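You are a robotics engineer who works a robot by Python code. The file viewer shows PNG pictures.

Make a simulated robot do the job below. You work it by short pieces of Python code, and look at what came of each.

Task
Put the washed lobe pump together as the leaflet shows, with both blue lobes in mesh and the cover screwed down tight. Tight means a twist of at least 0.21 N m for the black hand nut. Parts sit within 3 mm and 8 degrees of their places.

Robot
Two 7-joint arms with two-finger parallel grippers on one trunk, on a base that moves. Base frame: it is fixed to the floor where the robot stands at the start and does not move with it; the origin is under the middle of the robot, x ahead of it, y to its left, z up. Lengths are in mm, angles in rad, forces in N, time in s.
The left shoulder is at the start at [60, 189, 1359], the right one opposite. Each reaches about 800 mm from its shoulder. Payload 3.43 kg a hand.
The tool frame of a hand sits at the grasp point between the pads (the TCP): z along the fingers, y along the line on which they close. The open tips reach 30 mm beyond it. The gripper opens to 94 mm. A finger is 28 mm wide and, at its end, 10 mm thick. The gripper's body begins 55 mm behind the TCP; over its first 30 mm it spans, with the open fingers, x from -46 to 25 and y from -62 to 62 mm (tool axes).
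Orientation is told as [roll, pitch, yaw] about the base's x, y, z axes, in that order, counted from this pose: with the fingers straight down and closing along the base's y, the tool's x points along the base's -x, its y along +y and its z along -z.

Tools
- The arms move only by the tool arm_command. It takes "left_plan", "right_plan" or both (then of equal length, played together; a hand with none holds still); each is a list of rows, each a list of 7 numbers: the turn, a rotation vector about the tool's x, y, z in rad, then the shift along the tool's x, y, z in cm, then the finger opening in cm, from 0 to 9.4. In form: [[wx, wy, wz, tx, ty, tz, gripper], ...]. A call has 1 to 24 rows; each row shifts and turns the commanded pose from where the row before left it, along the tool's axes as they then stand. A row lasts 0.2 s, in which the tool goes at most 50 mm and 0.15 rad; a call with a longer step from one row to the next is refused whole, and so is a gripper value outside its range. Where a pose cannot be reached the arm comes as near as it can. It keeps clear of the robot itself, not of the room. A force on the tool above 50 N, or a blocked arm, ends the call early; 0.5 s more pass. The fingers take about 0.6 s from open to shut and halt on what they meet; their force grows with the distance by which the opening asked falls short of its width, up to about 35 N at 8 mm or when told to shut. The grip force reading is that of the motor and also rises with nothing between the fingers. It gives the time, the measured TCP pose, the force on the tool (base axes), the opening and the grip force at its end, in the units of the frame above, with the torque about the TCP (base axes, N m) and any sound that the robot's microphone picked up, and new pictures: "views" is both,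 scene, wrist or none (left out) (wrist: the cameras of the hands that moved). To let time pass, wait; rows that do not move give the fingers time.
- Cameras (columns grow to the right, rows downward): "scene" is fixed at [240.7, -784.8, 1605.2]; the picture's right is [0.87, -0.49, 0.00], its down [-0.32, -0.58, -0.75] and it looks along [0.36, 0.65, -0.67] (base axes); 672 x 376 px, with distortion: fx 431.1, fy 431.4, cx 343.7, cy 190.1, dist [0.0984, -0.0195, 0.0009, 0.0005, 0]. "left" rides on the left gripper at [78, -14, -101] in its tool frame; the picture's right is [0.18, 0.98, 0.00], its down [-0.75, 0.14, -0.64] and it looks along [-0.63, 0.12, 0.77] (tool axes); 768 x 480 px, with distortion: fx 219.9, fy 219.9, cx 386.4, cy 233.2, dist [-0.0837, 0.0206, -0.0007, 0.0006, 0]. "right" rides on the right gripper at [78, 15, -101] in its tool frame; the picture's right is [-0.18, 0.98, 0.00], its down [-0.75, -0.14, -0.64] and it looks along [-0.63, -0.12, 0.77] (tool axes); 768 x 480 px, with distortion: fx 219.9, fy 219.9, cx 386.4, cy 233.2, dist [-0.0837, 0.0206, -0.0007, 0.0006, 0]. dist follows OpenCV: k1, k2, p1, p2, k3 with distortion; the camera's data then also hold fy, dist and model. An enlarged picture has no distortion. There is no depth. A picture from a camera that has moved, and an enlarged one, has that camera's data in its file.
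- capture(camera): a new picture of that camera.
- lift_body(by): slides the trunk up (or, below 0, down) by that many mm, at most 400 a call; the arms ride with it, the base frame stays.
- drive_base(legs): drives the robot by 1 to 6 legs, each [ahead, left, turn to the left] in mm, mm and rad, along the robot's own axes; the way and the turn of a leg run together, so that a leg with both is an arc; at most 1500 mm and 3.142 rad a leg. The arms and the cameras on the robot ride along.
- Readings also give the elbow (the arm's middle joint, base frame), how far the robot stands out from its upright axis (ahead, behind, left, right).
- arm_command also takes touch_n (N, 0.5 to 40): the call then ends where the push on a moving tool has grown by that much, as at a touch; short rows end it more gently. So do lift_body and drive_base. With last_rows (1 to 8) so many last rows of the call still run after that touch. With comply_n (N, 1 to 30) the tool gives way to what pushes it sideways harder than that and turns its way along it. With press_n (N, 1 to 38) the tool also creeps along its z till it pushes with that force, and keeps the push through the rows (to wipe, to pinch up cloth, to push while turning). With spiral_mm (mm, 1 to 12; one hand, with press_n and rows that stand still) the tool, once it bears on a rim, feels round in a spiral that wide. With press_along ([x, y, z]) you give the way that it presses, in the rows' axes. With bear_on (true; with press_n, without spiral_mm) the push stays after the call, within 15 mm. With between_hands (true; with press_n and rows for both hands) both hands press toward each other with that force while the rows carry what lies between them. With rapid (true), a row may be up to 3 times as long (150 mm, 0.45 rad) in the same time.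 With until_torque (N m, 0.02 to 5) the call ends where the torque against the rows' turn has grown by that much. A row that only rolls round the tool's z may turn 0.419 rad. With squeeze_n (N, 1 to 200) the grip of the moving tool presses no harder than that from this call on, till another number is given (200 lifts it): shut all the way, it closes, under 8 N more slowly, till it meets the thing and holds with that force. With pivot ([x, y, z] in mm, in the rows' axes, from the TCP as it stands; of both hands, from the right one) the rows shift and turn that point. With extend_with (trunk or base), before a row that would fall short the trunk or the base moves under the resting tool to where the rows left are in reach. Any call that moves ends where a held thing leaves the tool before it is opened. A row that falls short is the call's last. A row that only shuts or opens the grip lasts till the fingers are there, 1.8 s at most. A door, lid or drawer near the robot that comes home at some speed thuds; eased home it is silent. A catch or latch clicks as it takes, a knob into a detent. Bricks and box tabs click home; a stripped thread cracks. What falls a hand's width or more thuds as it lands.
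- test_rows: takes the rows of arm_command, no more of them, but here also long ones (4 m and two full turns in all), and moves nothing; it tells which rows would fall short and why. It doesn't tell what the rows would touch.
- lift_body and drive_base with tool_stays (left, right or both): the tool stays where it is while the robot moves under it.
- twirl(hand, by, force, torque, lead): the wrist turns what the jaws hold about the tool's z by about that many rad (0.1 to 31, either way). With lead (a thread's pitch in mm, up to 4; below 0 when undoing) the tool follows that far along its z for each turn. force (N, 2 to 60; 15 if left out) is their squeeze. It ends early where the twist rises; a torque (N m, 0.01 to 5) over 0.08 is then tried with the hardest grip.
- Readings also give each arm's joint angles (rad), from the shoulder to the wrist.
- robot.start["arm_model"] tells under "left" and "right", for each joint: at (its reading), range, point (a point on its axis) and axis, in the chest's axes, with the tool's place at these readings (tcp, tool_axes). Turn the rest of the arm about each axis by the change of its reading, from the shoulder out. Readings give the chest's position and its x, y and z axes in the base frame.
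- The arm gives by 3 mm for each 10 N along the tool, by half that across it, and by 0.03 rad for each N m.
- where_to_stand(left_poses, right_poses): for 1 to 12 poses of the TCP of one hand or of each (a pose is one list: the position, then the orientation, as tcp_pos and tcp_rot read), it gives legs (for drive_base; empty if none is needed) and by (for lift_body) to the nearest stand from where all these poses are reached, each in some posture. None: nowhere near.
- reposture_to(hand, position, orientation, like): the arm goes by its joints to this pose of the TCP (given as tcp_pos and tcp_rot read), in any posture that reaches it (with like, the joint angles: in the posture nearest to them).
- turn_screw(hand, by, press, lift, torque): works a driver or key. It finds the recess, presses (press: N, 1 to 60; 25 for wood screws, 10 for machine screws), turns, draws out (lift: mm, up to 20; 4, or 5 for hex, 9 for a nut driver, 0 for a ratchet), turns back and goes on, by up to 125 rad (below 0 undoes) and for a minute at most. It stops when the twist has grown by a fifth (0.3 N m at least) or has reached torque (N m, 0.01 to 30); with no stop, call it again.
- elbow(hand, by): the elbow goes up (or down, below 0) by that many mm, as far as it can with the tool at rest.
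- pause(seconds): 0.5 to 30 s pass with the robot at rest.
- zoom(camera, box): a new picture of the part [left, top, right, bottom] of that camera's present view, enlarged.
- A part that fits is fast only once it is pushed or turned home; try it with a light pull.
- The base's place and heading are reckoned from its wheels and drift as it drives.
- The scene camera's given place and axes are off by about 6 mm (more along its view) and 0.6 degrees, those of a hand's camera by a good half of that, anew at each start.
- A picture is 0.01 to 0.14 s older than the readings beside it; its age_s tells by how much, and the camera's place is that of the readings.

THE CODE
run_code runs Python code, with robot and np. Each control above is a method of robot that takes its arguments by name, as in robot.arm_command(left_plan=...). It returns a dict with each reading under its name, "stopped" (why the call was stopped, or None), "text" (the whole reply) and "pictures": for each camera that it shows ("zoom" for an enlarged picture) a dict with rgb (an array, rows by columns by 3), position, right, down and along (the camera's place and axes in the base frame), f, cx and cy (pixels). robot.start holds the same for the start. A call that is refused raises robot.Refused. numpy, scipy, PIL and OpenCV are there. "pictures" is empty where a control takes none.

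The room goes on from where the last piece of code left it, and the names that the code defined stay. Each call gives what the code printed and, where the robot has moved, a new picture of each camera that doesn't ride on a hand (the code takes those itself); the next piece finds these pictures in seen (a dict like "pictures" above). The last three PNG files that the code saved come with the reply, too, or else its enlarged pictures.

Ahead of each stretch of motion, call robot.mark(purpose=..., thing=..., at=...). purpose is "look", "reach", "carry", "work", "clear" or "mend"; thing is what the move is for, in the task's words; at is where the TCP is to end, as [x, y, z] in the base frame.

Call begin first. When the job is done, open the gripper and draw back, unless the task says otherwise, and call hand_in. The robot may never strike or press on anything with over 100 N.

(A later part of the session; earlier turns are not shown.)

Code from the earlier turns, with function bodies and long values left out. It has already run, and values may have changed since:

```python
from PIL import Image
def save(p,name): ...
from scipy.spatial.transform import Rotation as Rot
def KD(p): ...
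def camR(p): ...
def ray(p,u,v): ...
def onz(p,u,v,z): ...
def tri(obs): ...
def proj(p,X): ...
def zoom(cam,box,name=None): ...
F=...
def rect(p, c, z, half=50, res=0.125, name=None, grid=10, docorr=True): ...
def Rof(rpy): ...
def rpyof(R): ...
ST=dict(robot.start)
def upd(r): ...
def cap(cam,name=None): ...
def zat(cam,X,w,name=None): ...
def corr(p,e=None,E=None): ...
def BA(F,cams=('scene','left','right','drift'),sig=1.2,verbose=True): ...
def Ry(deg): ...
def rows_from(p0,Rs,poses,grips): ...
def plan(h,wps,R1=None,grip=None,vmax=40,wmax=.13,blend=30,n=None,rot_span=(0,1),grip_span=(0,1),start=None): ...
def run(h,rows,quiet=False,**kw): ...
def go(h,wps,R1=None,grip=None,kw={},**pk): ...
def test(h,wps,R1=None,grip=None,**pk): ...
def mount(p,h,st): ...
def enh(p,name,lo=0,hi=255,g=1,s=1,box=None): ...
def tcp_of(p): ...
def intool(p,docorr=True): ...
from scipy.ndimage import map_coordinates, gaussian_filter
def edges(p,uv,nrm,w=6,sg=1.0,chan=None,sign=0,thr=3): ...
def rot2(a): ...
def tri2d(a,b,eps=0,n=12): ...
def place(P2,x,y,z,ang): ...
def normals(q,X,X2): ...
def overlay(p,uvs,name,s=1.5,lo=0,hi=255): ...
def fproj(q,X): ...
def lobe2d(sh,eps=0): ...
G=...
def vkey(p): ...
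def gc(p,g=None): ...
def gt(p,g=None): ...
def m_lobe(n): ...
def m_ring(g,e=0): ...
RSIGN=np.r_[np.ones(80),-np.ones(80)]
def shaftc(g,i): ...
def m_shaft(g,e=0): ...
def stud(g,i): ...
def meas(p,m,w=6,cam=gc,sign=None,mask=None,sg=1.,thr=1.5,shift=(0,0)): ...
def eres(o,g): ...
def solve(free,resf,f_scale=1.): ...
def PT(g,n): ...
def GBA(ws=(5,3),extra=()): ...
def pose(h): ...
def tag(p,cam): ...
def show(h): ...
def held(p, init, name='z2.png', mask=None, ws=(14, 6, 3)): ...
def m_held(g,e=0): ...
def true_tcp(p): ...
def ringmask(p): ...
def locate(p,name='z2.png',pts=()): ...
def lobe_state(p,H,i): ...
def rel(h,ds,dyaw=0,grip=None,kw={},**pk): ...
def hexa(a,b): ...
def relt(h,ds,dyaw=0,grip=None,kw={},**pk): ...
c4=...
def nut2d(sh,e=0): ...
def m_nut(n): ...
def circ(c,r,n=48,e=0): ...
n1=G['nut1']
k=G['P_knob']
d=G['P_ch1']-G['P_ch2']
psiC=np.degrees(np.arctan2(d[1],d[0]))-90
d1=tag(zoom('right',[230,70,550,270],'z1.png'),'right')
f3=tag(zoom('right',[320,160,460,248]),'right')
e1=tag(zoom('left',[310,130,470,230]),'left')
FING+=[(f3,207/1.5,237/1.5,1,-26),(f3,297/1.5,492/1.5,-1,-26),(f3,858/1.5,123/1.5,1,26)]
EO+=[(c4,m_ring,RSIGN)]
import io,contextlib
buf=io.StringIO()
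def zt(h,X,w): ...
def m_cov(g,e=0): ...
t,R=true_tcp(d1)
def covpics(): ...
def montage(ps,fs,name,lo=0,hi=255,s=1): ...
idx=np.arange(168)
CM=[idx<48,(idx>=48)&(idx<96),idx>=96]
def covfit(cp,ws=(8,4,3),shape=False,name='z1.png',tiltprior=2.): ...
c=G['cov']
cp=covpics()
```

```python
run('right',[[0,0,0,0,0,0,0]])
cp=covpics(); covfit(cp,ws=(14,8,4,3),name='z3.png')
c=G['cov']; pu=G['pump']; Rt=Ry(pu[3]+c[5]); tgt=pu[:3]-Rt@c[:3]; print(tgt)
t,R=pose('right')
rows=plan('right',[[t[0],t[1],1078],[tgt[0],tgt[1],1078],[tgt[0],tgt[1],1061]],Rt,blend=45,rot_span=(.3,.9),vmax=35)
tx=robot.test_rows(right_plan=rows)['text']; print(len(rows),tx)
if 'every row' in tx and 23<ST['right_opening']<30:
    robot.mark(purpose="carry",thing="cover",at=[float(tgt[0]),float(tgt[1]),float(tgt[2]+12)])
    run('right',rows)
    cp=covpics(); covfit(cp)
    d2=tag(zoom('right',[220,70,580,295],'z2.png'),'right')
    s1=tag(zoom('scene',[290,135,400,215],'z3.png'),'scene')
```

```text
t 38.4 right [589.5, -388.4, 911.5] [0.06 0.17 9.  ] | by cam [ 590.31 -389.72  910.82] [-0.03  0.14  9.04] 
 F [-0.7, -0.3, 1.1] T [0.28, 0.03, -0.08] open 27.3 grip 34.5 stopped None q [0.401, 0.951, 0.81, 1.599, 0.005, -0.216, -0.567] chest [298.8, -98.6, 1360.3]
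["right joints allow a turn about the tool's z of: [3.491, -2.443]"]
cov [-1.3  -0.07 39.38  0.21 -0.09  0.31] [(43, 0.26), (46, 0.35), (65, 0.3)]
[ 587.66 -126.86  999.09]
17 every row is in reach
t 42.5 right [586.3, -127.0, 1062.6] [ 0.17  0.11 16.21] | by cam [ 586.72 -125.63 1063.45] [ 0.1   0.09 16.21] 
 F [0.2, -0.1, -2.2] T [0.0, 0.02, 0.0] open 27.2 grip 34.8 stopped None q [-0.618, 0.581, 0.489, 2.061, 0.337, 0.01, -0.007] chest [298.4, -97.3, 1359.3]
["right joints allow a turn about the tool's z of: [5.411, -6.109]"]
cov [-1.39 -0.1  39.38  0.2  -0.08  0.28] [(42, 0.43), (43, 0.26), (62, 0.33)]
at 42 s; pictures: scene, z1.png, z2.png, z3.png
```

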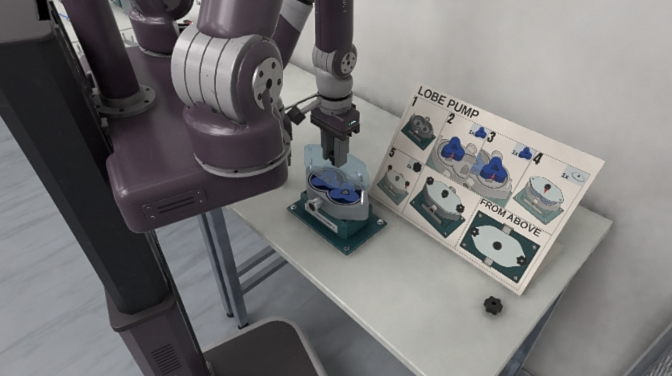

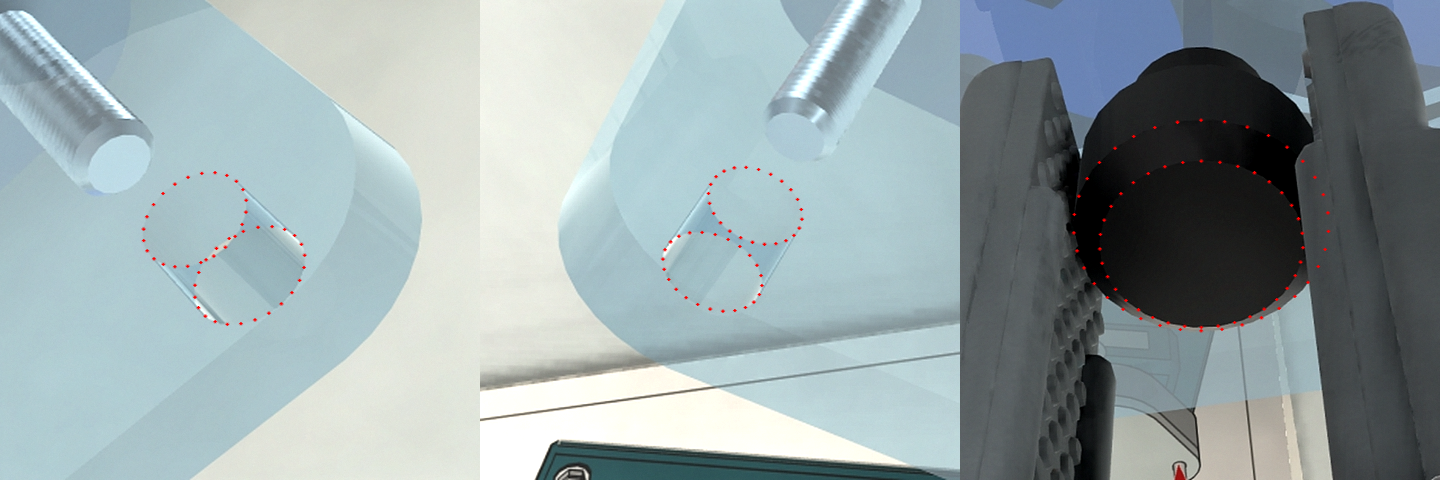

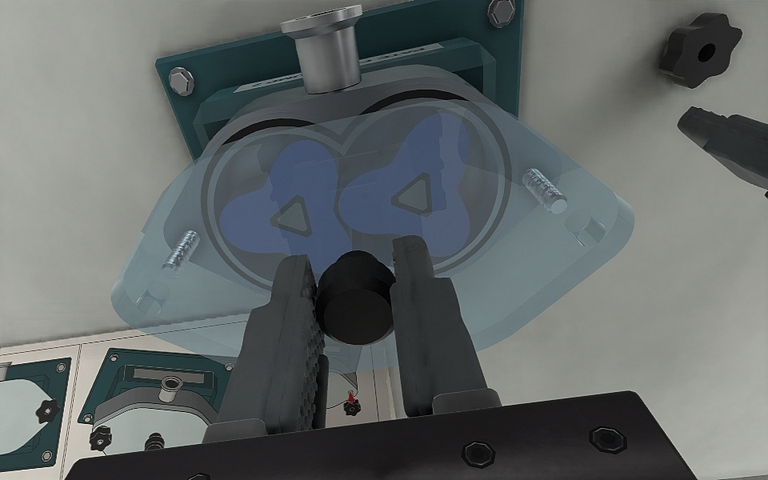

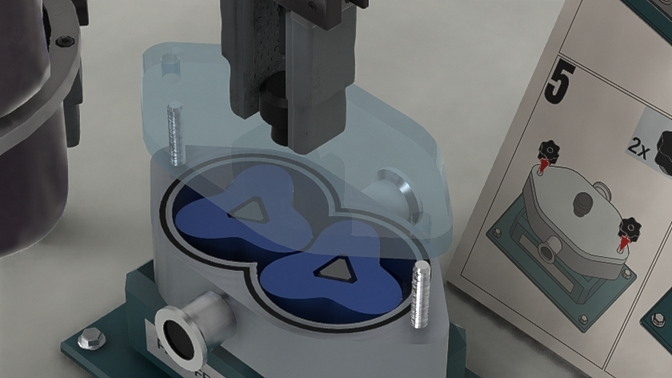

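```python
def ringmask(p,th=5):
    X=m_ring(G); mid=(X[:80]+X[80:])/2; d=(X[80:]-X[:80]); g=gaussian_filter(p['rgb'].astype(float),(1,1,0)); q=gc(p)
    def val(Y): uv=fproj(q,Y); return np.stack([map_coordinates(g[...,c],[uv[:,1],uv[:,0]],order=1) for c in range(3)],-1)
    m,a_,b_=val(mid),val(mid+d),val(mid-d)
    ok=(m[:,1]<a_[:,1]-th)&(m[:,1]<b_[:,1]-th); return np.r_[ok,ok]
def m_tips(g,e=0): return np.r_[circ(stud(g,0),2.9,24,e),circ(stud(g,1),2.9,24,e)]
def cov_state(d2,cp):
    locate(d2); v=vkey(d2); i=np.arange(48)
    for w in (7,4):
        O=[meas(d2,m_ring,3,sign=RSIGN,mask=ringmask(d2),thr=.7),meas(cp[0],m_tips,w,mask=i<24,thr=1),meas(cp[1],m_tips,w,mask=i>=24,thr=1)]
        solve([v],lambda g:[eres(o,g)*.6 for o in O])
    print('view',np.degrees(G[v][:3]),G[v][3:],[np.median(np.abs(eres(o,G))).round(2) for o in O])
    t,R=true_tcp(d2); X=m_cov(G)@R.T+t
    eA=X[24:48].mean(0)-stud(G,0); eB=X[72:96].mean(0)-stud(G,1); d=X[24:48].mean(0)-X[72:96].mean(0)
    ang=np.degrees(np.arctan2(d[1],d[0]))-90-G['pump'][3]; print('A',eA,'B',eB,'ang',round(ang,2),'tcp',t)
    montage(cp,[lambda p:fproj(gt(p),m_cov(G)),lambda p:fproj(gc(p),m_tips(G))],'z1.png',10,170)
    return (eA+eB)/2,ang
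off,ang=cov_state(d2,cp)
t,R=true_tcp(d2); overlay(s1,[fproj(gc(s1),m_cov(G)@R.T+t)[::2],fproj(gc(s1),m_tips(G))[::2]],'z3.png',2)
```

```text
view [ 0.01  0.   -0.  ] [ 0.2   0.16 -0.98] n 113 res 0.22
view [ 0.05 -0.07 -0.02] [-0.04 -0.14 -1.7 ] [np.float64(0.46), np.float64(0.72), np.float64(0.84)]
A [-0.72  1.24 15.15] B [-0.86  1.2  15.33] ang -0.05 tcp [ 586.8  -125.71 1061.85]
at 42 s; pictures: z2.png, z1.png, z3.png
```

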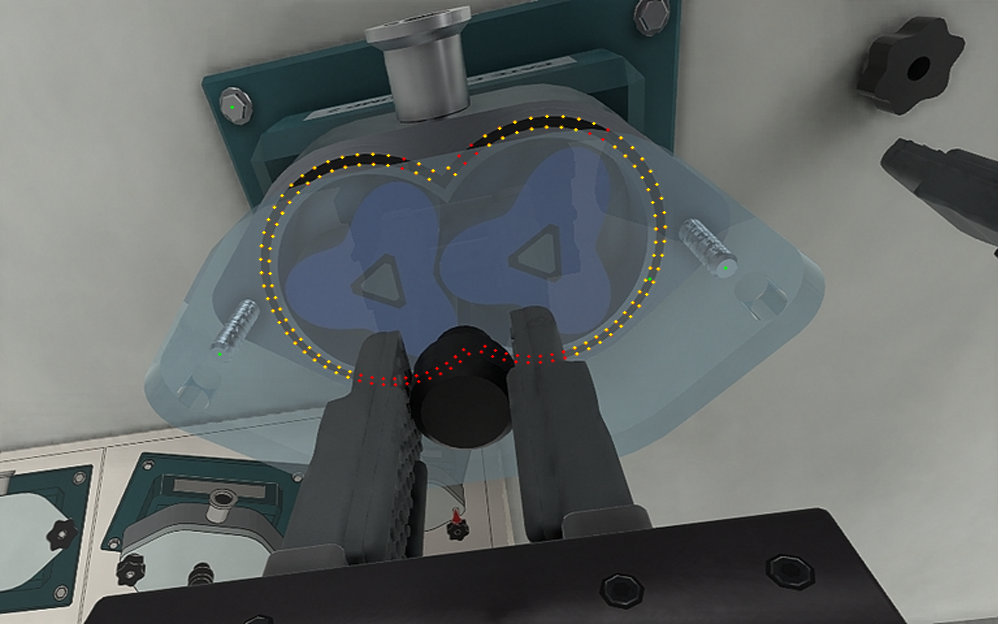

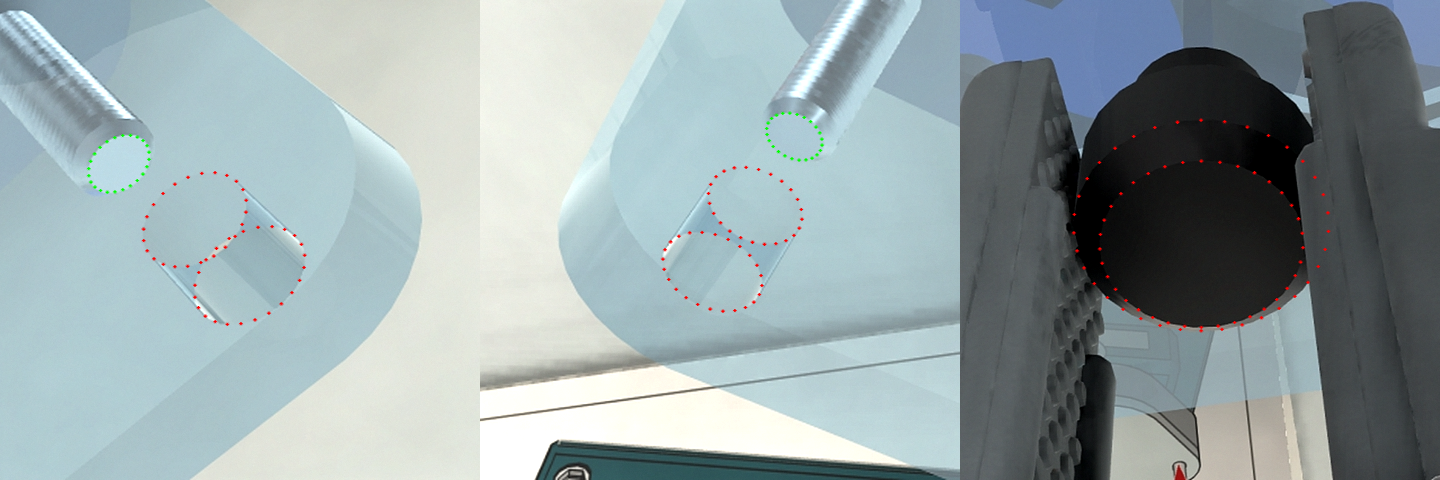

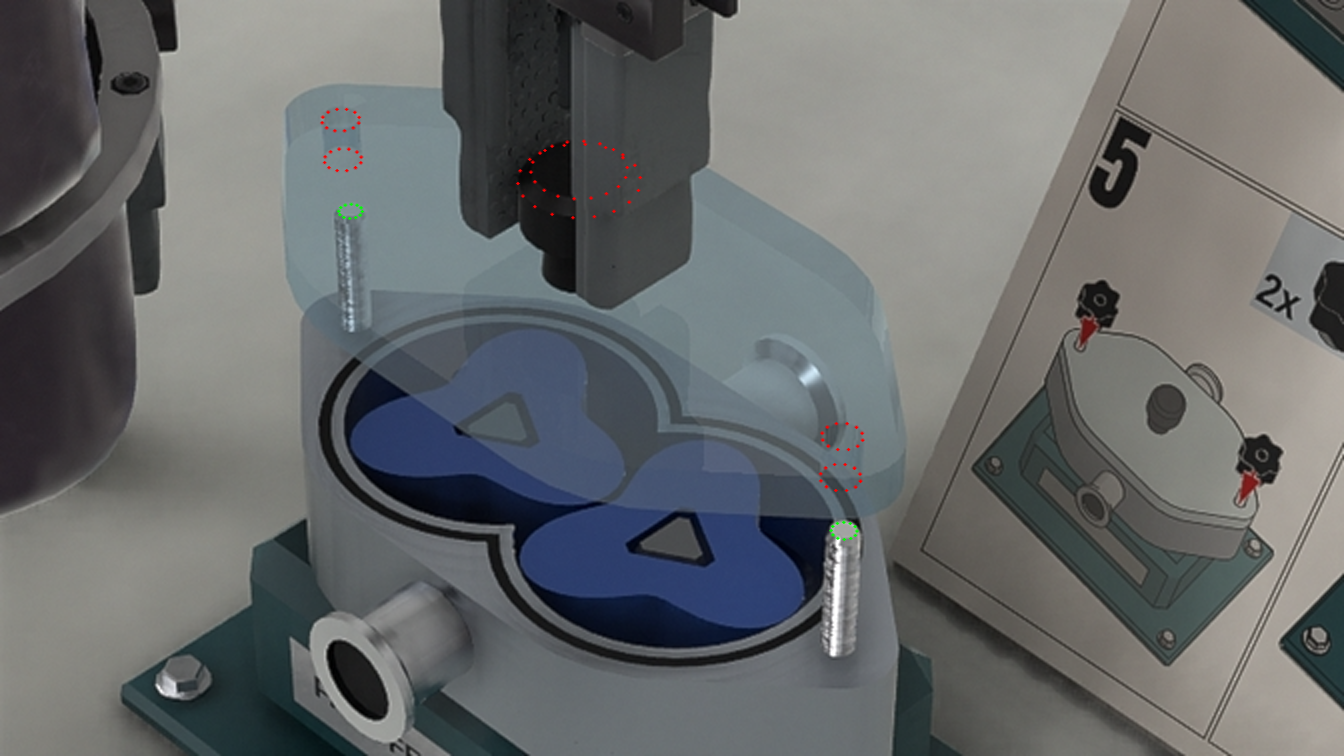

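```python
rel('right',[[-off[0]*.8,-off[1]*.8,-12.3]],0,vmax=6)
cp=covpics(); d2=tag(zoom('right',[220,70,580,295]),'right'); off,ang=cov_state(d2,cp)
```

```text
t 43.9 right [588.3, -128.7, 1049.8] [ 0.17  0.06 16.21] | by cam [ 588.33 -126.12 1050.17] [ 0.18  0.06 16.18] 
 F [0.6, 0.5, -2.2] T [0.0, 0.01, -0.01] open 27.2 grip 34.7 stopped None q [-0.611, 0.553, 0.614, 1.963, 0.347, 0.01, -0.023] chest [298.4, -97.4, 1359.3]
["right joints allow a turn about the tool's z of: [5.411, -6.109]"]
view [ 0.   -0.    0.01] [ 0.02 -0.67 -0.99] n 115 res 0.24
view [ 0.02 -0.07  0.03] [-0.21 -0.91 -1.63] [np.float64(0.49), np.float64(0.75), np.float64(0.76)]
A [0.71 0.05 2.02] B [0.61 0.02 2.05] ang -0.03 tcp [ 588.24 -126.95 1048.64]
at 44 s; pictures: scene, z2.png, z1.png
```

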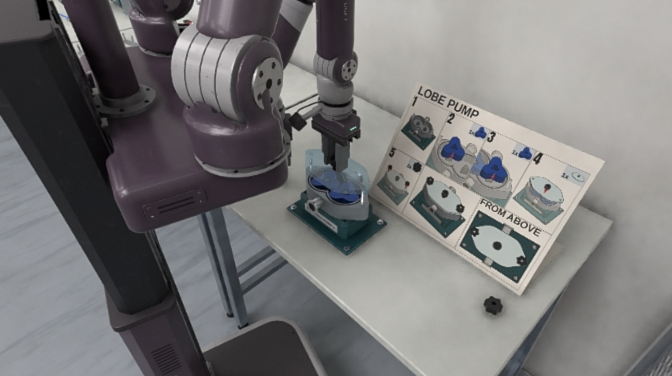

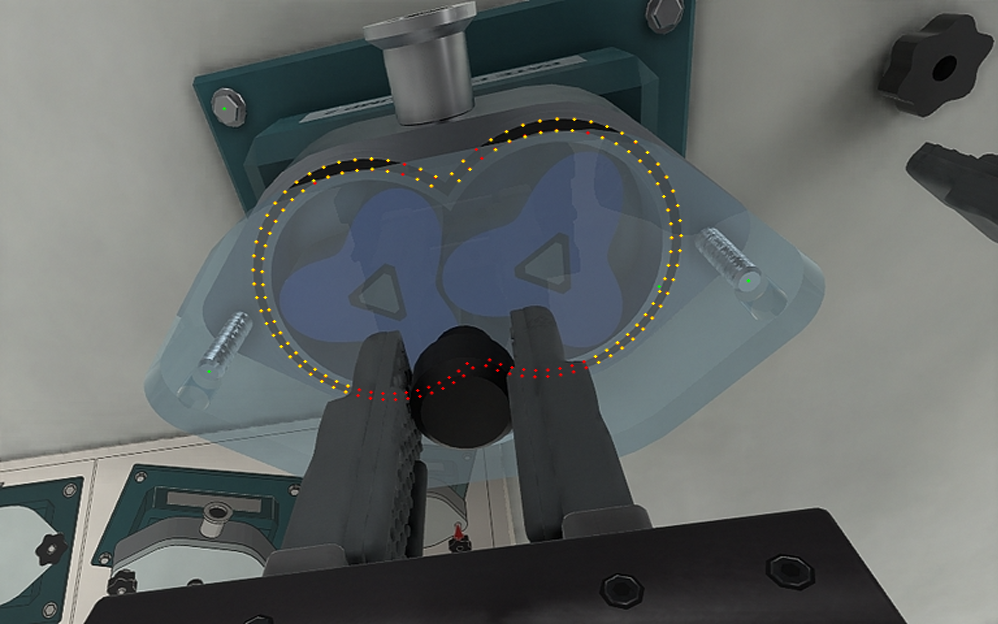

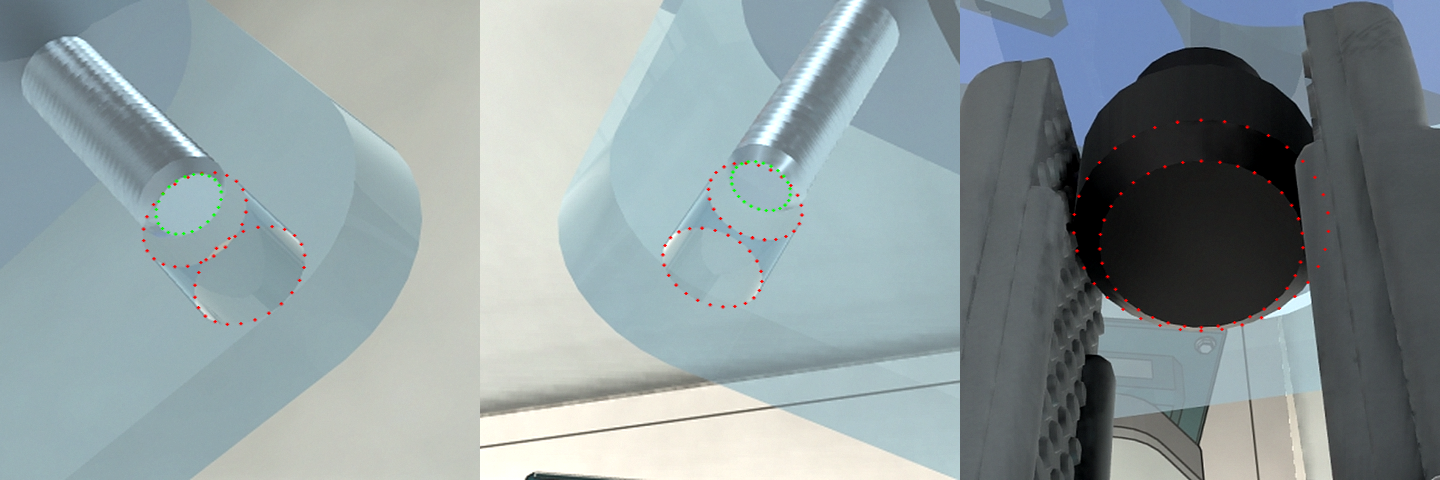

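```python
r=rel('right',[[-.45,0,-1.2],[-.5,0,-40.5]],0,vmax=4.5,blend=.5,kw=dict(touch_n=8))
cp=covpics(); d2=tag(zoom('right',[220,70,580,295]),'right'); t,R=locate(d2); print(t,(t+R@G['cov'][:3])-G['pump'][:3])
montage(cp,[lambda p:fproj(gt(p),m_cov(G)),lambda p:fproj(gc(p),m_tips(G))],'z1.png',10,170)
s1=tag(zoom('scene',[290,145,400,225],'z3.png'),'scene')
```

```text
t 46.9 right [587.1, -127.4, 1012.4] [ 0.17  0.11 16.21] | by cam [ 587.39 -127.8  1011.79] [ 0.12  0.21 16.32] 
 F [0.1, 0.2, -0.6] T [-0.08, -0.08, -0.02] open 27.3 grip 35.5 stopped stopped in row 13 (right hand): the force on the tool changed by as much as was asked; the commanded pose now lies on the row's line, as far along as the tool got q [-0.614, 0.539, 0.869, 1.723, 0.368, 0.01, -0.042] chest [298.3, -97.5, 1359.3]
["right joints allow a turn about the tool's z of: [5.411, -6.109]", "stopped in row 13 (right hand): the force on the tool changed by as much as was asked; the commanded pose now lies on the row's line, as far along as the tool got"]
view [ 0.04 -0.01 -0.04] [ 0.1   1.35 -0.61] n 116 res 0.24
[ 587.51 -126.44 1011.19] [-0.22  0.48 12.08]
at 47 s; pictures: scene, z2.png, z1.png, z3.png
```

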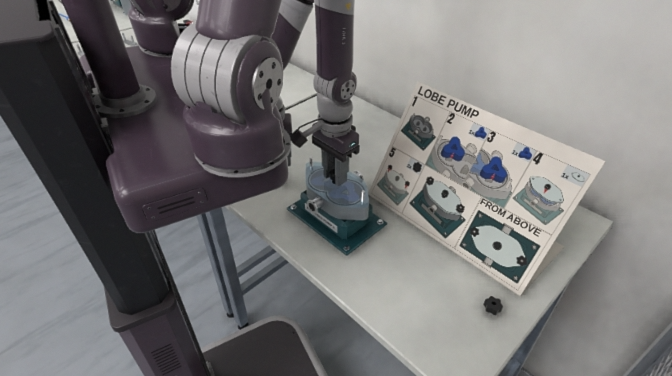

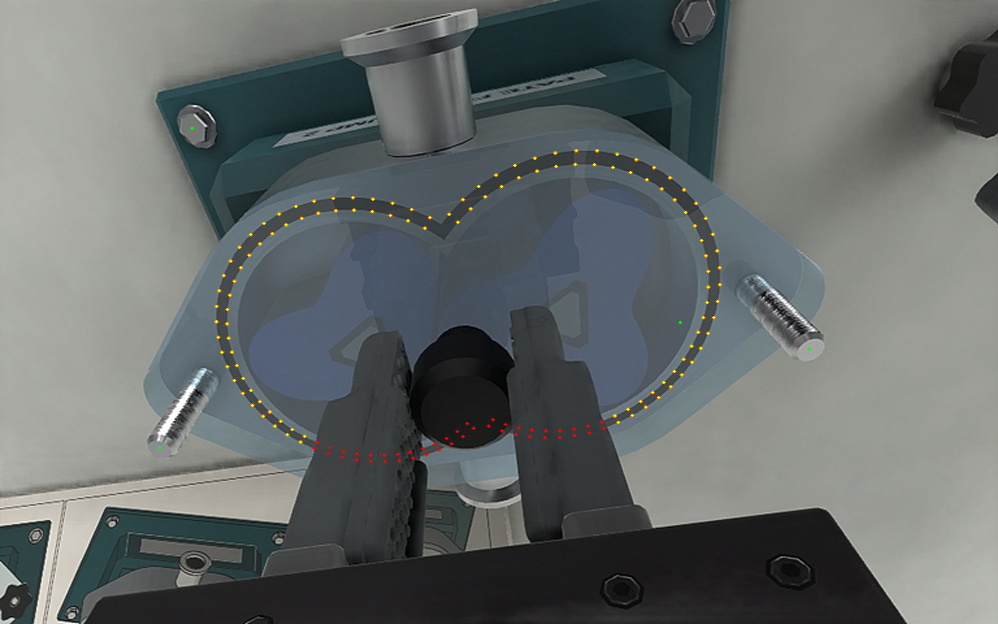

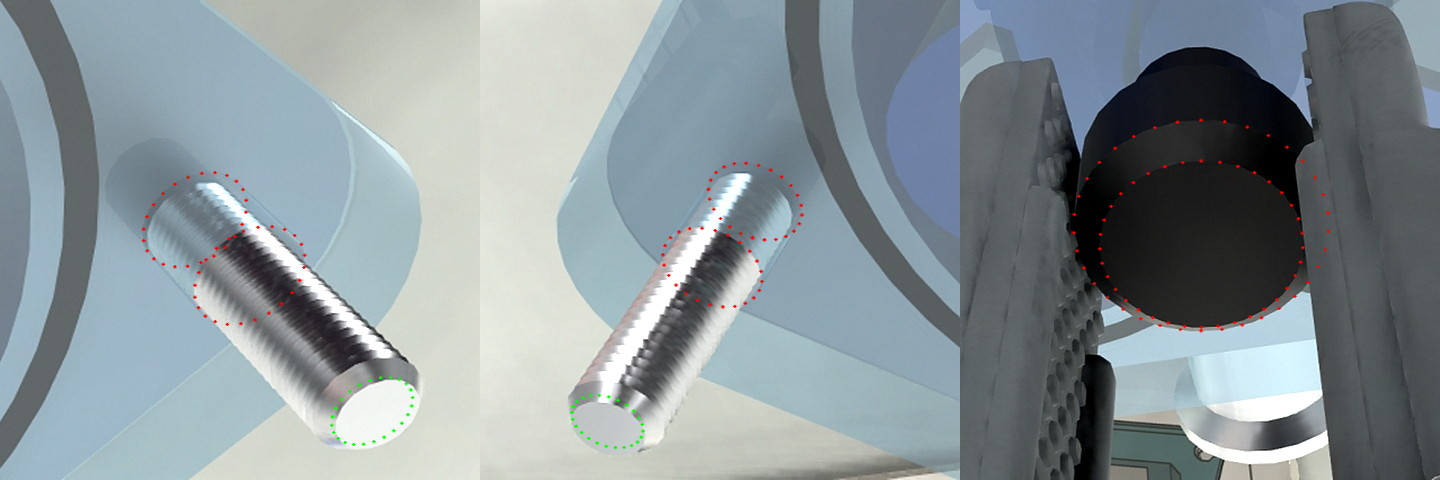

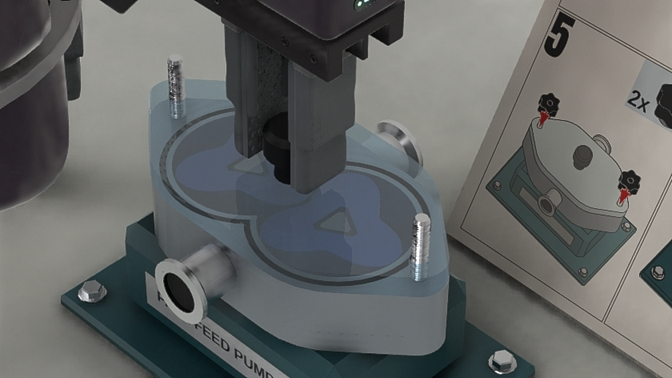

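```python
G['nut2']=np.r_[G['P_nut2'],3.]; n2=G['nut2']
t,R=pose('right')
robot.mark(purpose="clear",thing="cover",at=[float(t[0]),float(t[1]),1070])
run('right',[[0,0,0,0,0,0,5.2]],quiet=True)
robot.mark(purpose="reach",thing="right black hand nut",at=[float(n2[0]),float(n2[1]),899])
go('right',[[t[0],t[1],1080],[660,-400,1060],[n2[0],n2[1],1010],[n2[0],n2[1],950]],Ry(3),52,blend=40,rot_span=(.2,.8))
e2=tag(zoom('right',[300,130,460,230]),'right')
def m_hn(g,e=0):
    h=g['hn']; X=place(nut2d(g['NS'],e),0,0,0,h[3]); return X@Rot.from_rotvec(np.radians([h[4],h[5],0])).as_matrix().T+h[:3]
def nutfit(p,init,ws=(16,8,4,3),name='z1.png',shape=False,zprior=None,tilt=.5):
    G['hn']=np.array(init,float); z0=init[2]
    for w in ws:
        o=meas(p,m_hn,w,cam=gt,thr=.8)
        solve(['hn']+(['NS'] if shape and w<8 else []),lambda g:[eres(o,g)*.6,g['hn'][4:]/tilt,np.array([(g['hn'][2]-z0)/(zprior or 1e3)])],max(1,w/5))
    overlay(p,[fproj(gt(p),m_hn(G))],name,1.2,0,150); print('nut',G['hn'],int(o['ok'].sum()),np.median(np.abs(eres(o,G))).round(2)); return G['hn'].copy()
t,R=tcp_of(e1); c=R.T@(G['P_nut1']-t); print(c); N1=nutfit(e1,[*c,0,0,0],shape=True,zprior=.05,tilt=.05); print(G['NS'])
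t,R=tcp_of(e2); c=R.T@(G['P_nut2']-t); print(c); N2=nutfit(e2,[*c,0,0,0],name='z2.png',shape=True,zprior=.05,tilt=.05); print(G['NS'])
s1=tag(zoom('scene',[290,145,400,225],'z3.png'),'scene')
```

```text
["right joints allow a turn about the tool's z of: [5.411, -6.109]"]
t 52.1 right [736.4, -497.6, 950.9] [ 0.06 -0.17  3.04] | by cam [ 737.62 -498.04  950.86] [-0.03 -0.26  3.01] 
 F [0.1, 0.0, -0.3] T [-0.01, 0.0, 0.0] open 52.2 grip 0.0 stopped None q [0.499, 1.133, 0.403, 1.25, 0.003, 0.351, -0.56] chest [298.0, -100.0, 1359.8]
["right joints allow a turn about the tool's z of: [3.491, -2.443]"]
[-1.2  -0.57 70.22]
nut [-1.5  -1.4  70.22  0.16 -0.    0.  ] 118 0.22
[15.14  1.71  0.01  4.35]
[ 2.67  0.42 70.25]
nut [-0.33  0.83 70.25 -0.68 -0.    0.  ] 119 0.25
[15.28  1.72  0.01  4.28]
at 52 s; pictures: scene, z1.png, z2.png, z3.png
```

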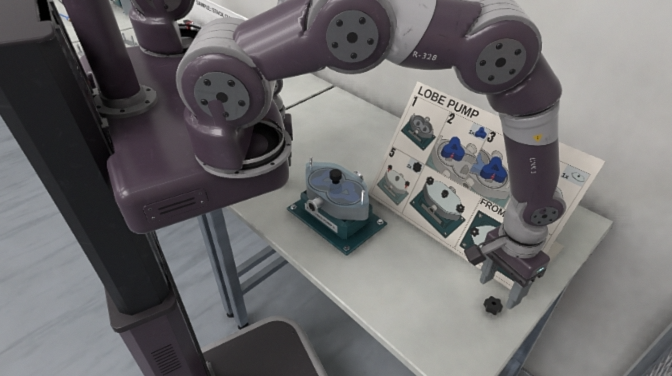

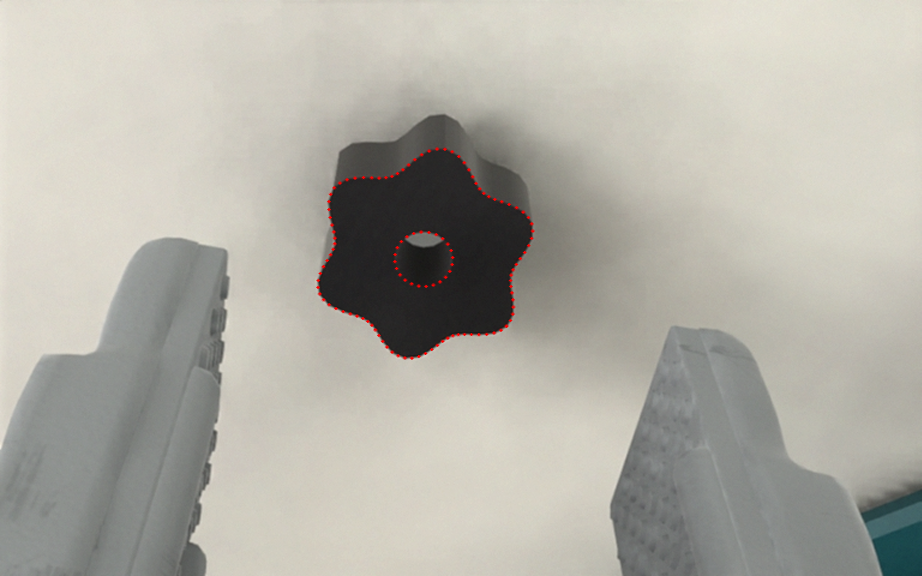

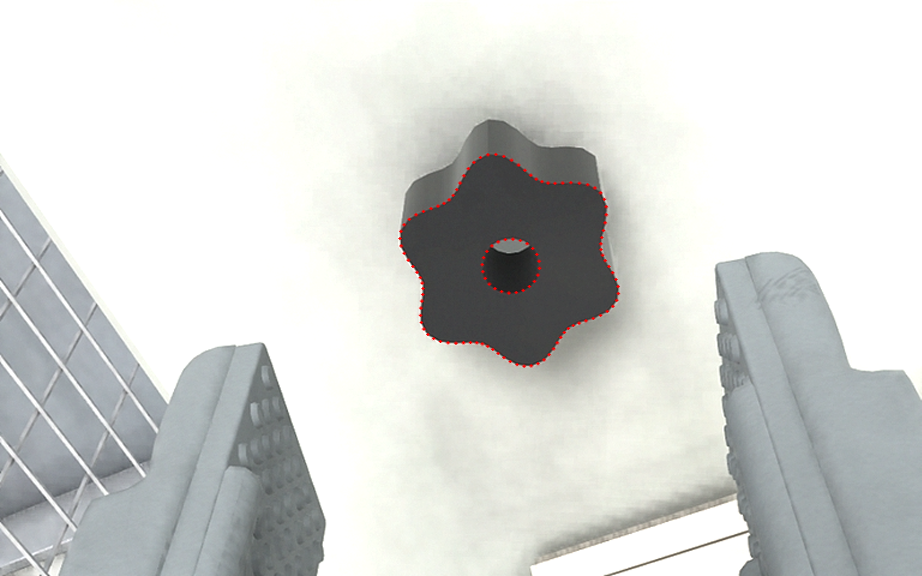

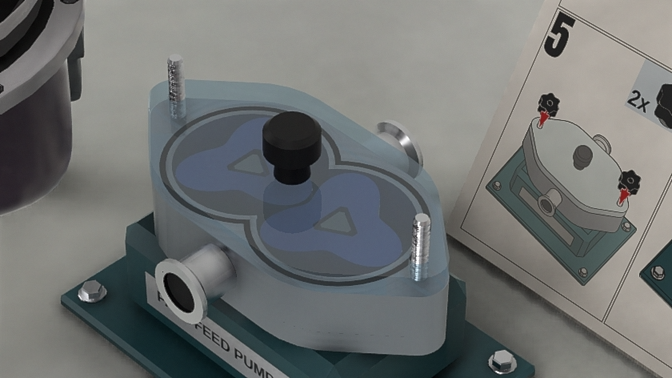

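```python
G['NS']=np.array([15.25,1.71,0,4.3])
e1=tag(zoom('left',[310,130,470,230]),'left'); N1=nutfit(e1,N1,tilt=.1)
robot.mark(purpose="reach",thing="left black hand nut",at=[float(n1[0]),float(n1[1]),898])
relt('left',[[N1[0]*.8,N1[1]*.8,N1[2]-17]],-N1[3],44,vmax=18)
e3=tag(zoom('left',[300,145,480,258]),'left'); N1=nutfit(e3,[0,0,17,0,0,0],ws=(24,12,6,3),tilt=.1)
```

```text
nut [-1.33 -1.3  71.93  0.16  0.   -0.  ] 116 0.24
t 53.4 left [515.4, 60.0, 895.2] [  -0.17    0.06 -113.04] | by cam [514.58  61.26 896.79] [  -0.15   -0.09 -112.98] 
 F [0.1, 0.2, 0.1] T [-0.02, -0.02, -0.02] open 43.7 grip 0.1 stopped None q [-0.176, 0.939, 1.063, 1.641, -0.002, -0.499, -1.791] chest [298.1, -99.9, 1359.8]
["left joints allow a turn about the tool's z of: [1.222, -4.712]"]
nut [-0.3   0.02 16.78  0.2  -0.01  0.  ] 119 0.25
at 53 s; pictures: scene, z1.png
```

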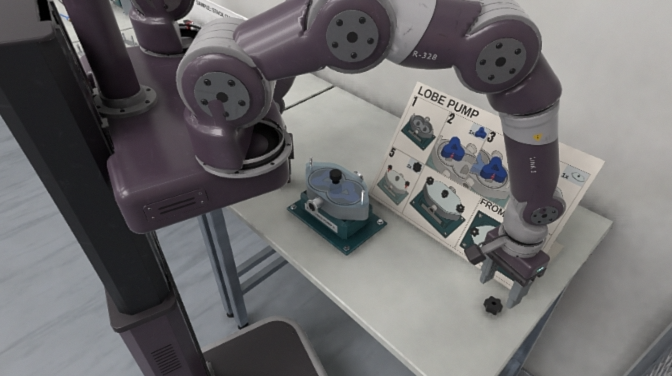

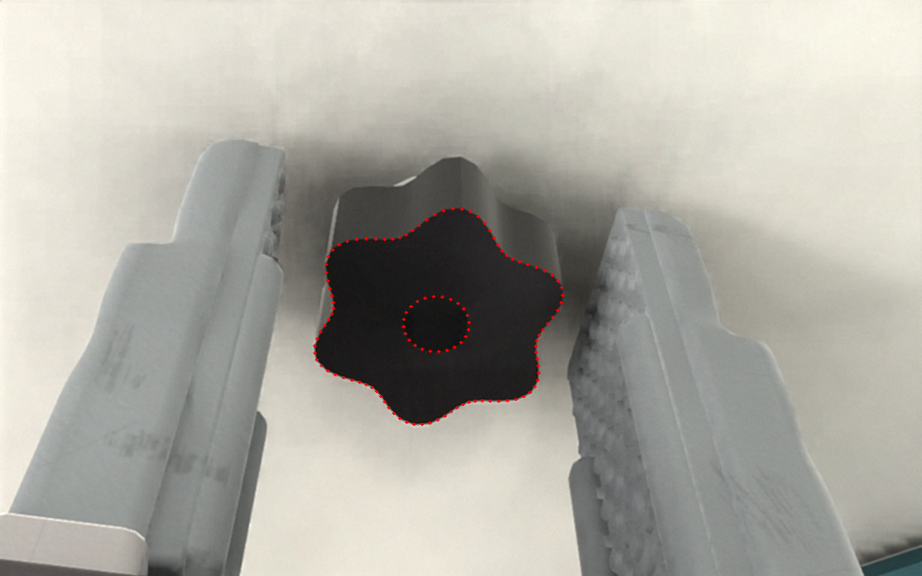

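```python
run('left',[[0,0,0,0,0,0,0]],squeeze_n=20)
e3=tag(zoom('left',[300,145,480,258]),'left'); N1=nutfit(e3,N1,ws=(12,6,3),tilt=.3)
Rt=Ry(-113); sA=stud(G,0); tgt=sA-Rt@(N1[:3]+[0,0,22]); print(tgt)
t,R=pose('left')
rows=plan('left',[[t[0],t[1],1062],[tgt[0],tgt[1],1062],[tgt[0],tgt[1],1046]],Rt,blend=40,vmax=35)
tx=robot.test_rows(left_plan=rows)['text']; print(len(rows),tx)
def nut_state(h,N,i):
    p=tag(zoom(h,[220,70,580,295]),h); t,R=locate(p); Rh=R@Rot.from_rotvec(np.radians([N[4],N[5],0])).as_matrix()
    top=t+R@N[:3]; bot=top+22*Rh[:,2]; print('nut bottom - stud tip',bot-stud(G,i),'tcp',t)
    s=zat('scene',stud(G,i)+[0,0,3],62)
    X=m_hn(G)@R.T+t
    overlay(s,[fproj(gc(s),X[:96]),fproj(gc(s),X[:96]+14*Rh[:,2]),fproj(gc(s),circ(bot,10)),fproj(gc(s),m_tips(G))],'z3.png',1.6,0,200)
    return bot-stud(G,i),p,s
if 'every row' in tx and 26<ST['left_opening']<34:
    robot.mark(purpose="carry",thing="left black hand nut",at=[float(tgt[0]),float(tgt[1]),float(tgt[2])])
    run('left',rows)
    e3=tag(zoom('left',[300,145,480,258]),'left'); N1=nutfit(e3,N1,ws=(6,3),tilt=.3)
    off,p,s=nut_state('left',N1,0)
```

```text
t 54.5 left [515.3, 60.1, 895.5] [   0.      0.06 -113.04] | by cam [514.11  60.94 896.86] [   0.07    0.04 -112.98] 
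 F [1.0, -0.4, 2.8] T [-0.02, -0.04, 0.02] open 32.3 grip 19.9 stopped None q [-0.176, 0.939, 1.065, 1.641, 0.0, -0.504, -1.792] chest [298.0, -100.0, 1359.8]
["left joints allow a turn about the tool's z of: [1.222, -4.712]"]
nut [-0.44  0.04 16.21  0.29  0.02  0.13] 106 0.27
[ 566.27  -46.41 1033.51]
11 every row is in reach
t 57.1 left [568.0, -48.0, 1045.0] [   0.      0.06 -113.04] | by cam [ 567.55  -46.62 1044.75] [   0.03    0.04 -113.05] 
 F [0.7, -0.3, 0.2] T [0.03, 0.04, -0.02] open 31.9 grip 20.2 stopped None q [-0.572, 0.464, 0.761, 1.986, 0.003, -0.072, -1.398] chest [298.0, -100.4, 1359.8]
["left joints allow a turn about the tool's z of: [4.363, -6.283]"]
nut [-0.44  0.07 16.26  0.21  0.01  0.13] 109 0.25
view [-0.01 -0.    0.  ] [ 0.3  -1.93  0.79] n 98 res 0.02
nut bottom - stud tip [ 1.65 -2.11 11.99] tcp [ 567.85  -48.56 1045.55]
at 57 s; pictures: scene, z1.png, z2.png, z3.png
```

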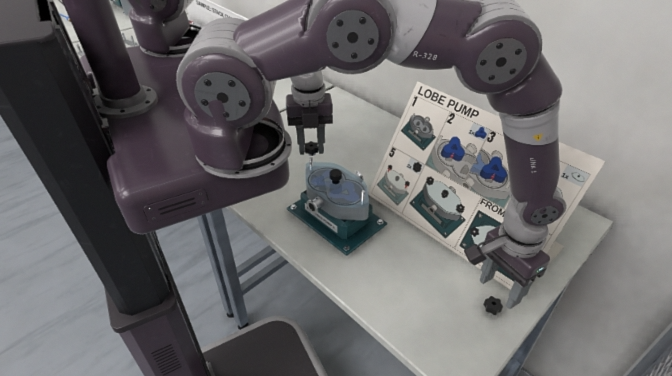

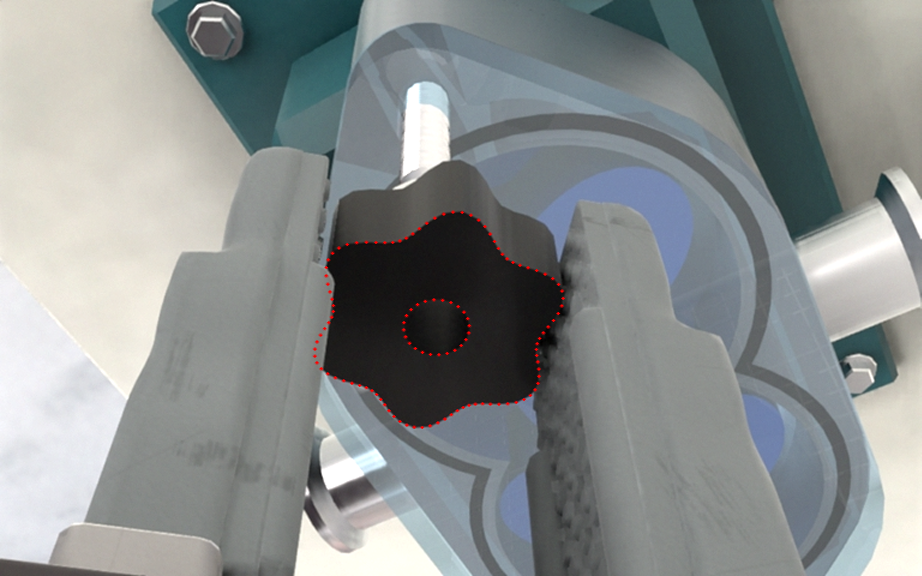

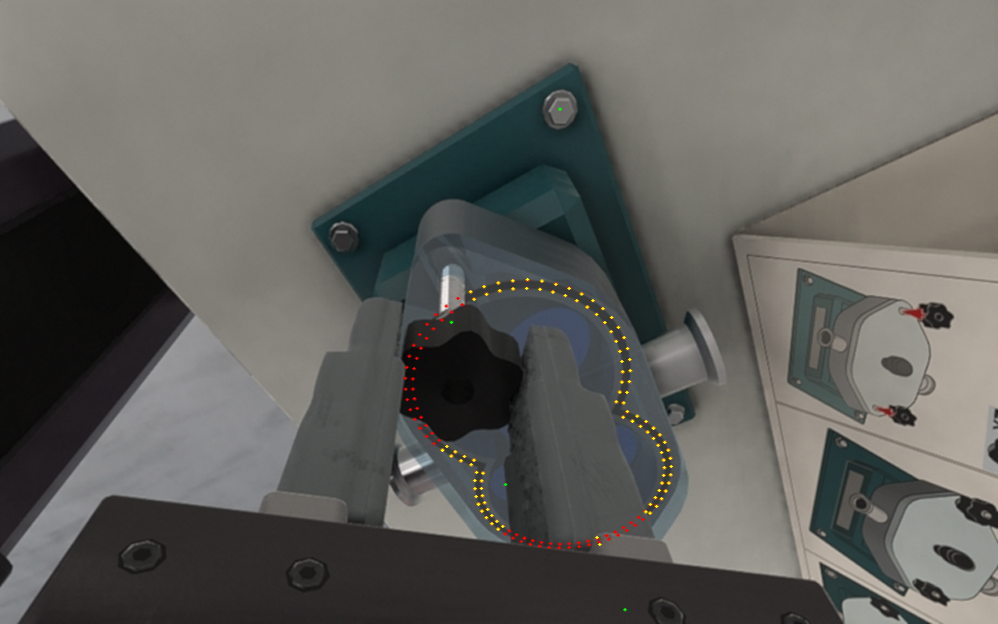

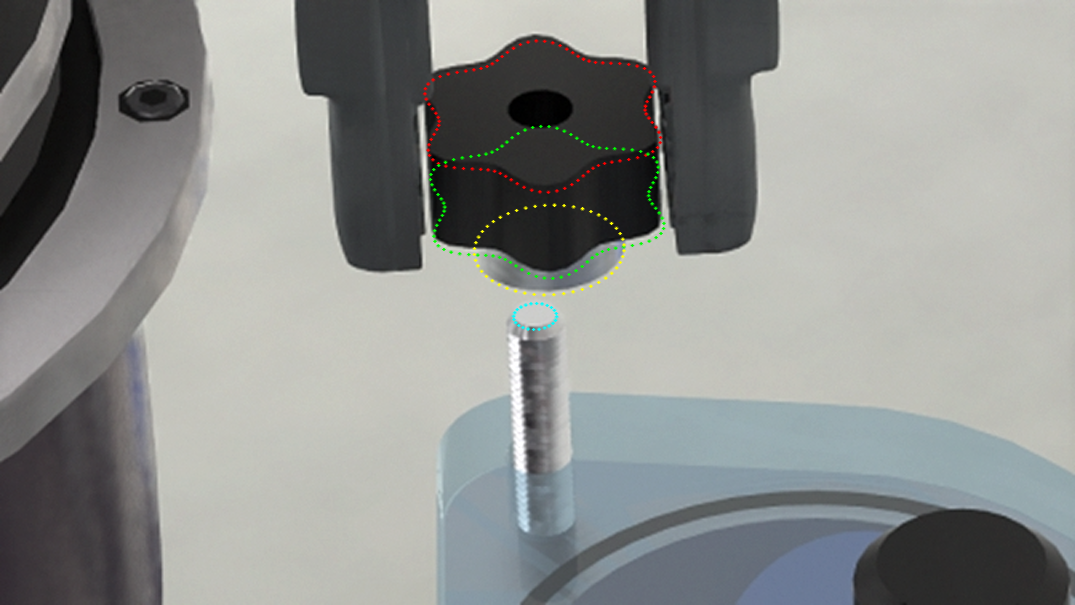

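```python
G['NS']=np.array([15.17,1.71,0,4.3]); N1=nutfit(e3,N1,ws=(4,3),tilt=.3)
rel('left',[[-1.8*.85,1.75*.85,-10]],0,vmax=6)
off,p,s=nut_state('left',N1,0)
```

```text
nut [-0.1   0.01 15.74  0.19  0.    0.08] 107 0.25
t 57.8 left [566.4, -44.8, 1035.7] [   0.      0.06 -113.04] | by cam [ 565.74  -46.5  1036.14] [   0.      0.05 -113.04] 
 F [-0.4, -1.0, -0.4] T [0.01, 0.02, -0.02] open 31.9 grip 20.4 stopped None q [-0.572, 0.494, 0.777, 1.967, 0.003, -0.098, -1.398] chest [298.1, -100.5, 1359.8]
["left joints allow a turn about the tool's z of: [4.363, -4.363]"]
view [-0.01 -0.   -0.  ] [ 0.23 -0.4   0.18] n 100 res 0.02
nut bottom - stud tip [-0.15 -0.13  3.28] tcp [ 565.98  -46.91 1036.32]
at 58 s; pictures: scene, z1.png, z2.png, z3.png
```

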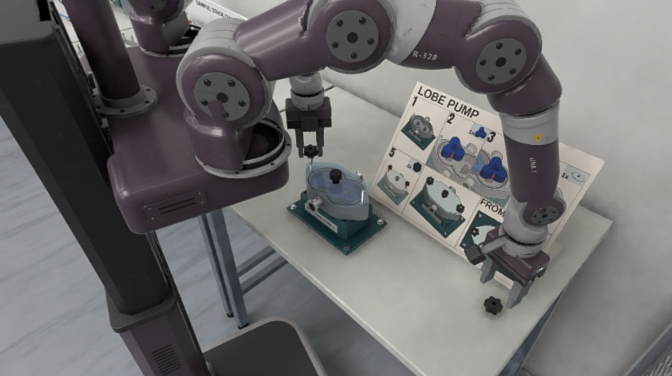

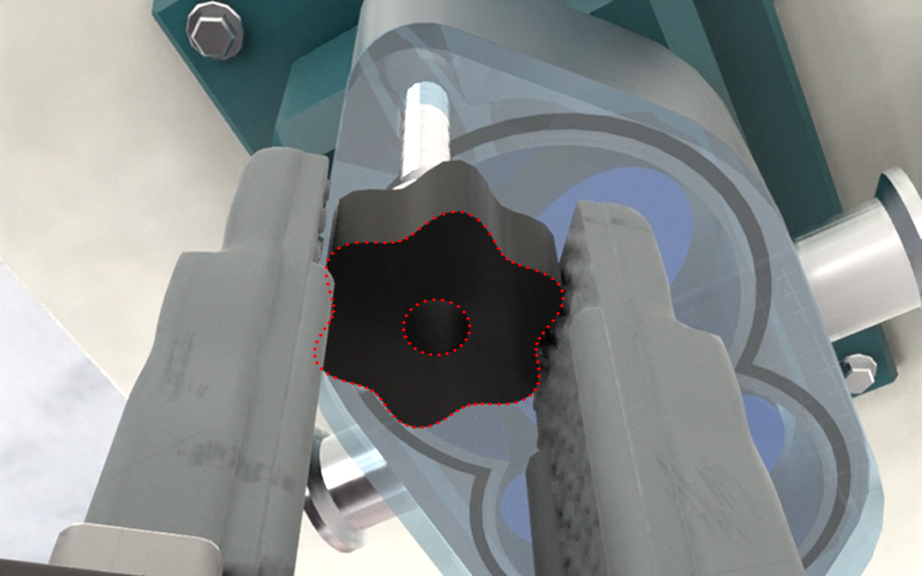

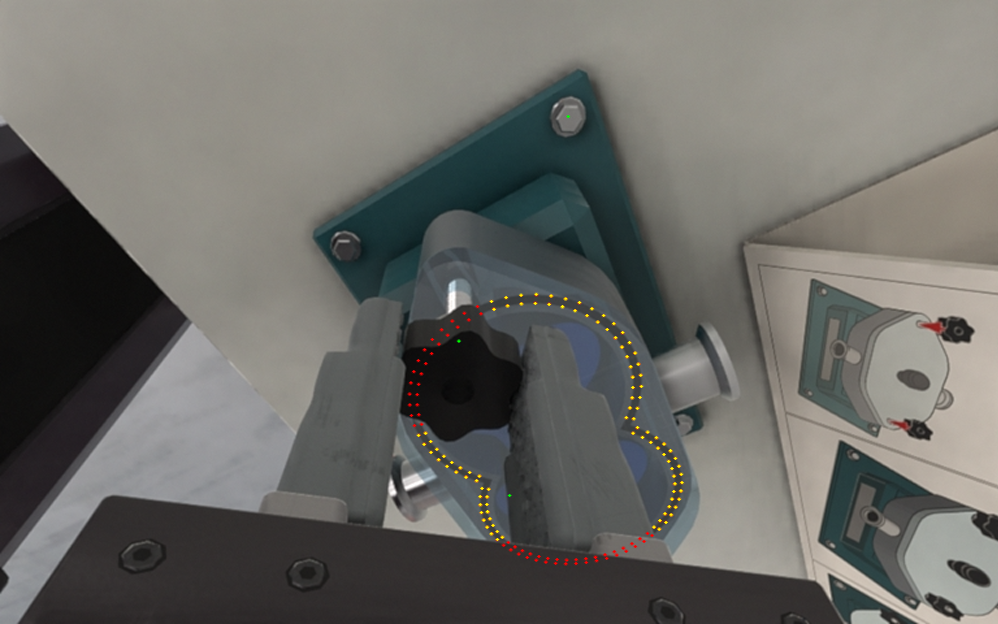

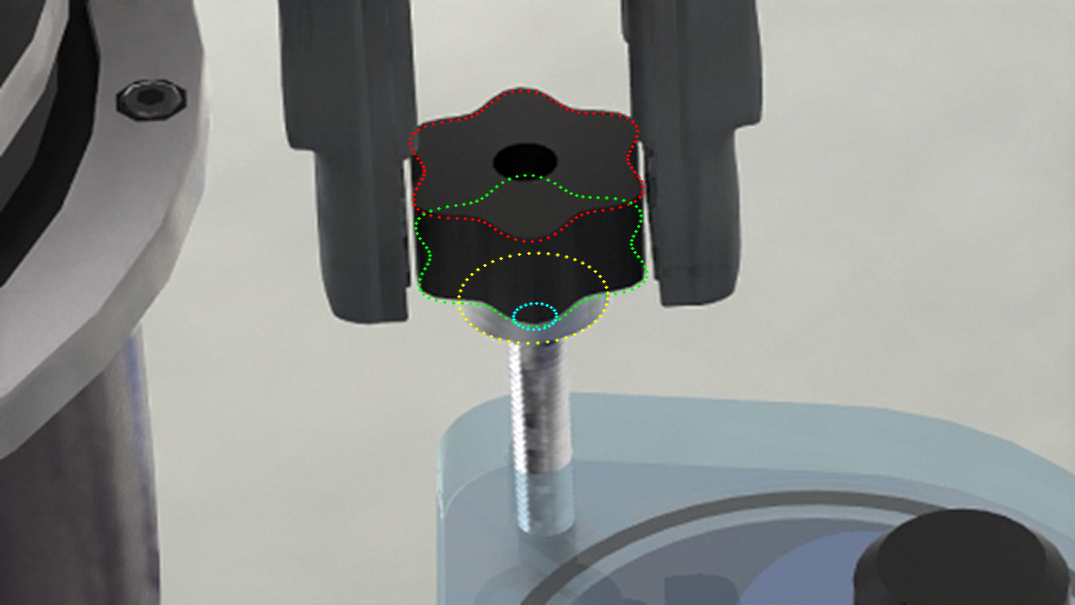

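```python
r=rel('left',[[0.1,0.1,-27]],0,vmax=2.6,kw=dict(touch_n=4))
e3=tag(zoom('left',[300,145,480,258]),'left'); N1=nutfit(e3,N1,ws=(10,5,3),tilt=.3)
off,p,s=nut_state('left',N1,0)
```

```text
t 60.6 left [566.1, -46.5, 1015.0] [   0.06    0.   -112.99] | by cam [ 565.94  -45.47 1015.42] [   0.11    0.01 -112.92] 
 F [3.6, 0.8, -1.3] T [-0.02, -0.07, 0.02] open 31.9 grip 20.4 stopped stopped in row 12 (left hand): the force on the tool changed by as much as was asked; the commanded pose now lies on the row's line, as far along as the tool got q [-0.574, 0.562, 0.801, 1.913, 0.007, -0.138, -1.401] chest [300.5, -99.8, 1359.8]
["left joints allow a turn about the tool's z of: [4.363, -4.363]", "stopped in row 12 (left hand): the force on the tool changed by as much as was asked; the commanded pose now lies on the row's line, as far along as the tool got"]
nut [ 0.06 -0.02 15.76  0.26  0.02  0.12] 108 0.28
view [-0.   -0.01 -0.01] [ 0.2  -1.54 -0.94] n 86 res 0.01
nut bottom - stud tip [  0.09  -0.1  -18.58] tcp [ 566.14  -47.01 1014.48]
at 61 s; pictures: scene, z1.png, z2.png, z3.png
```

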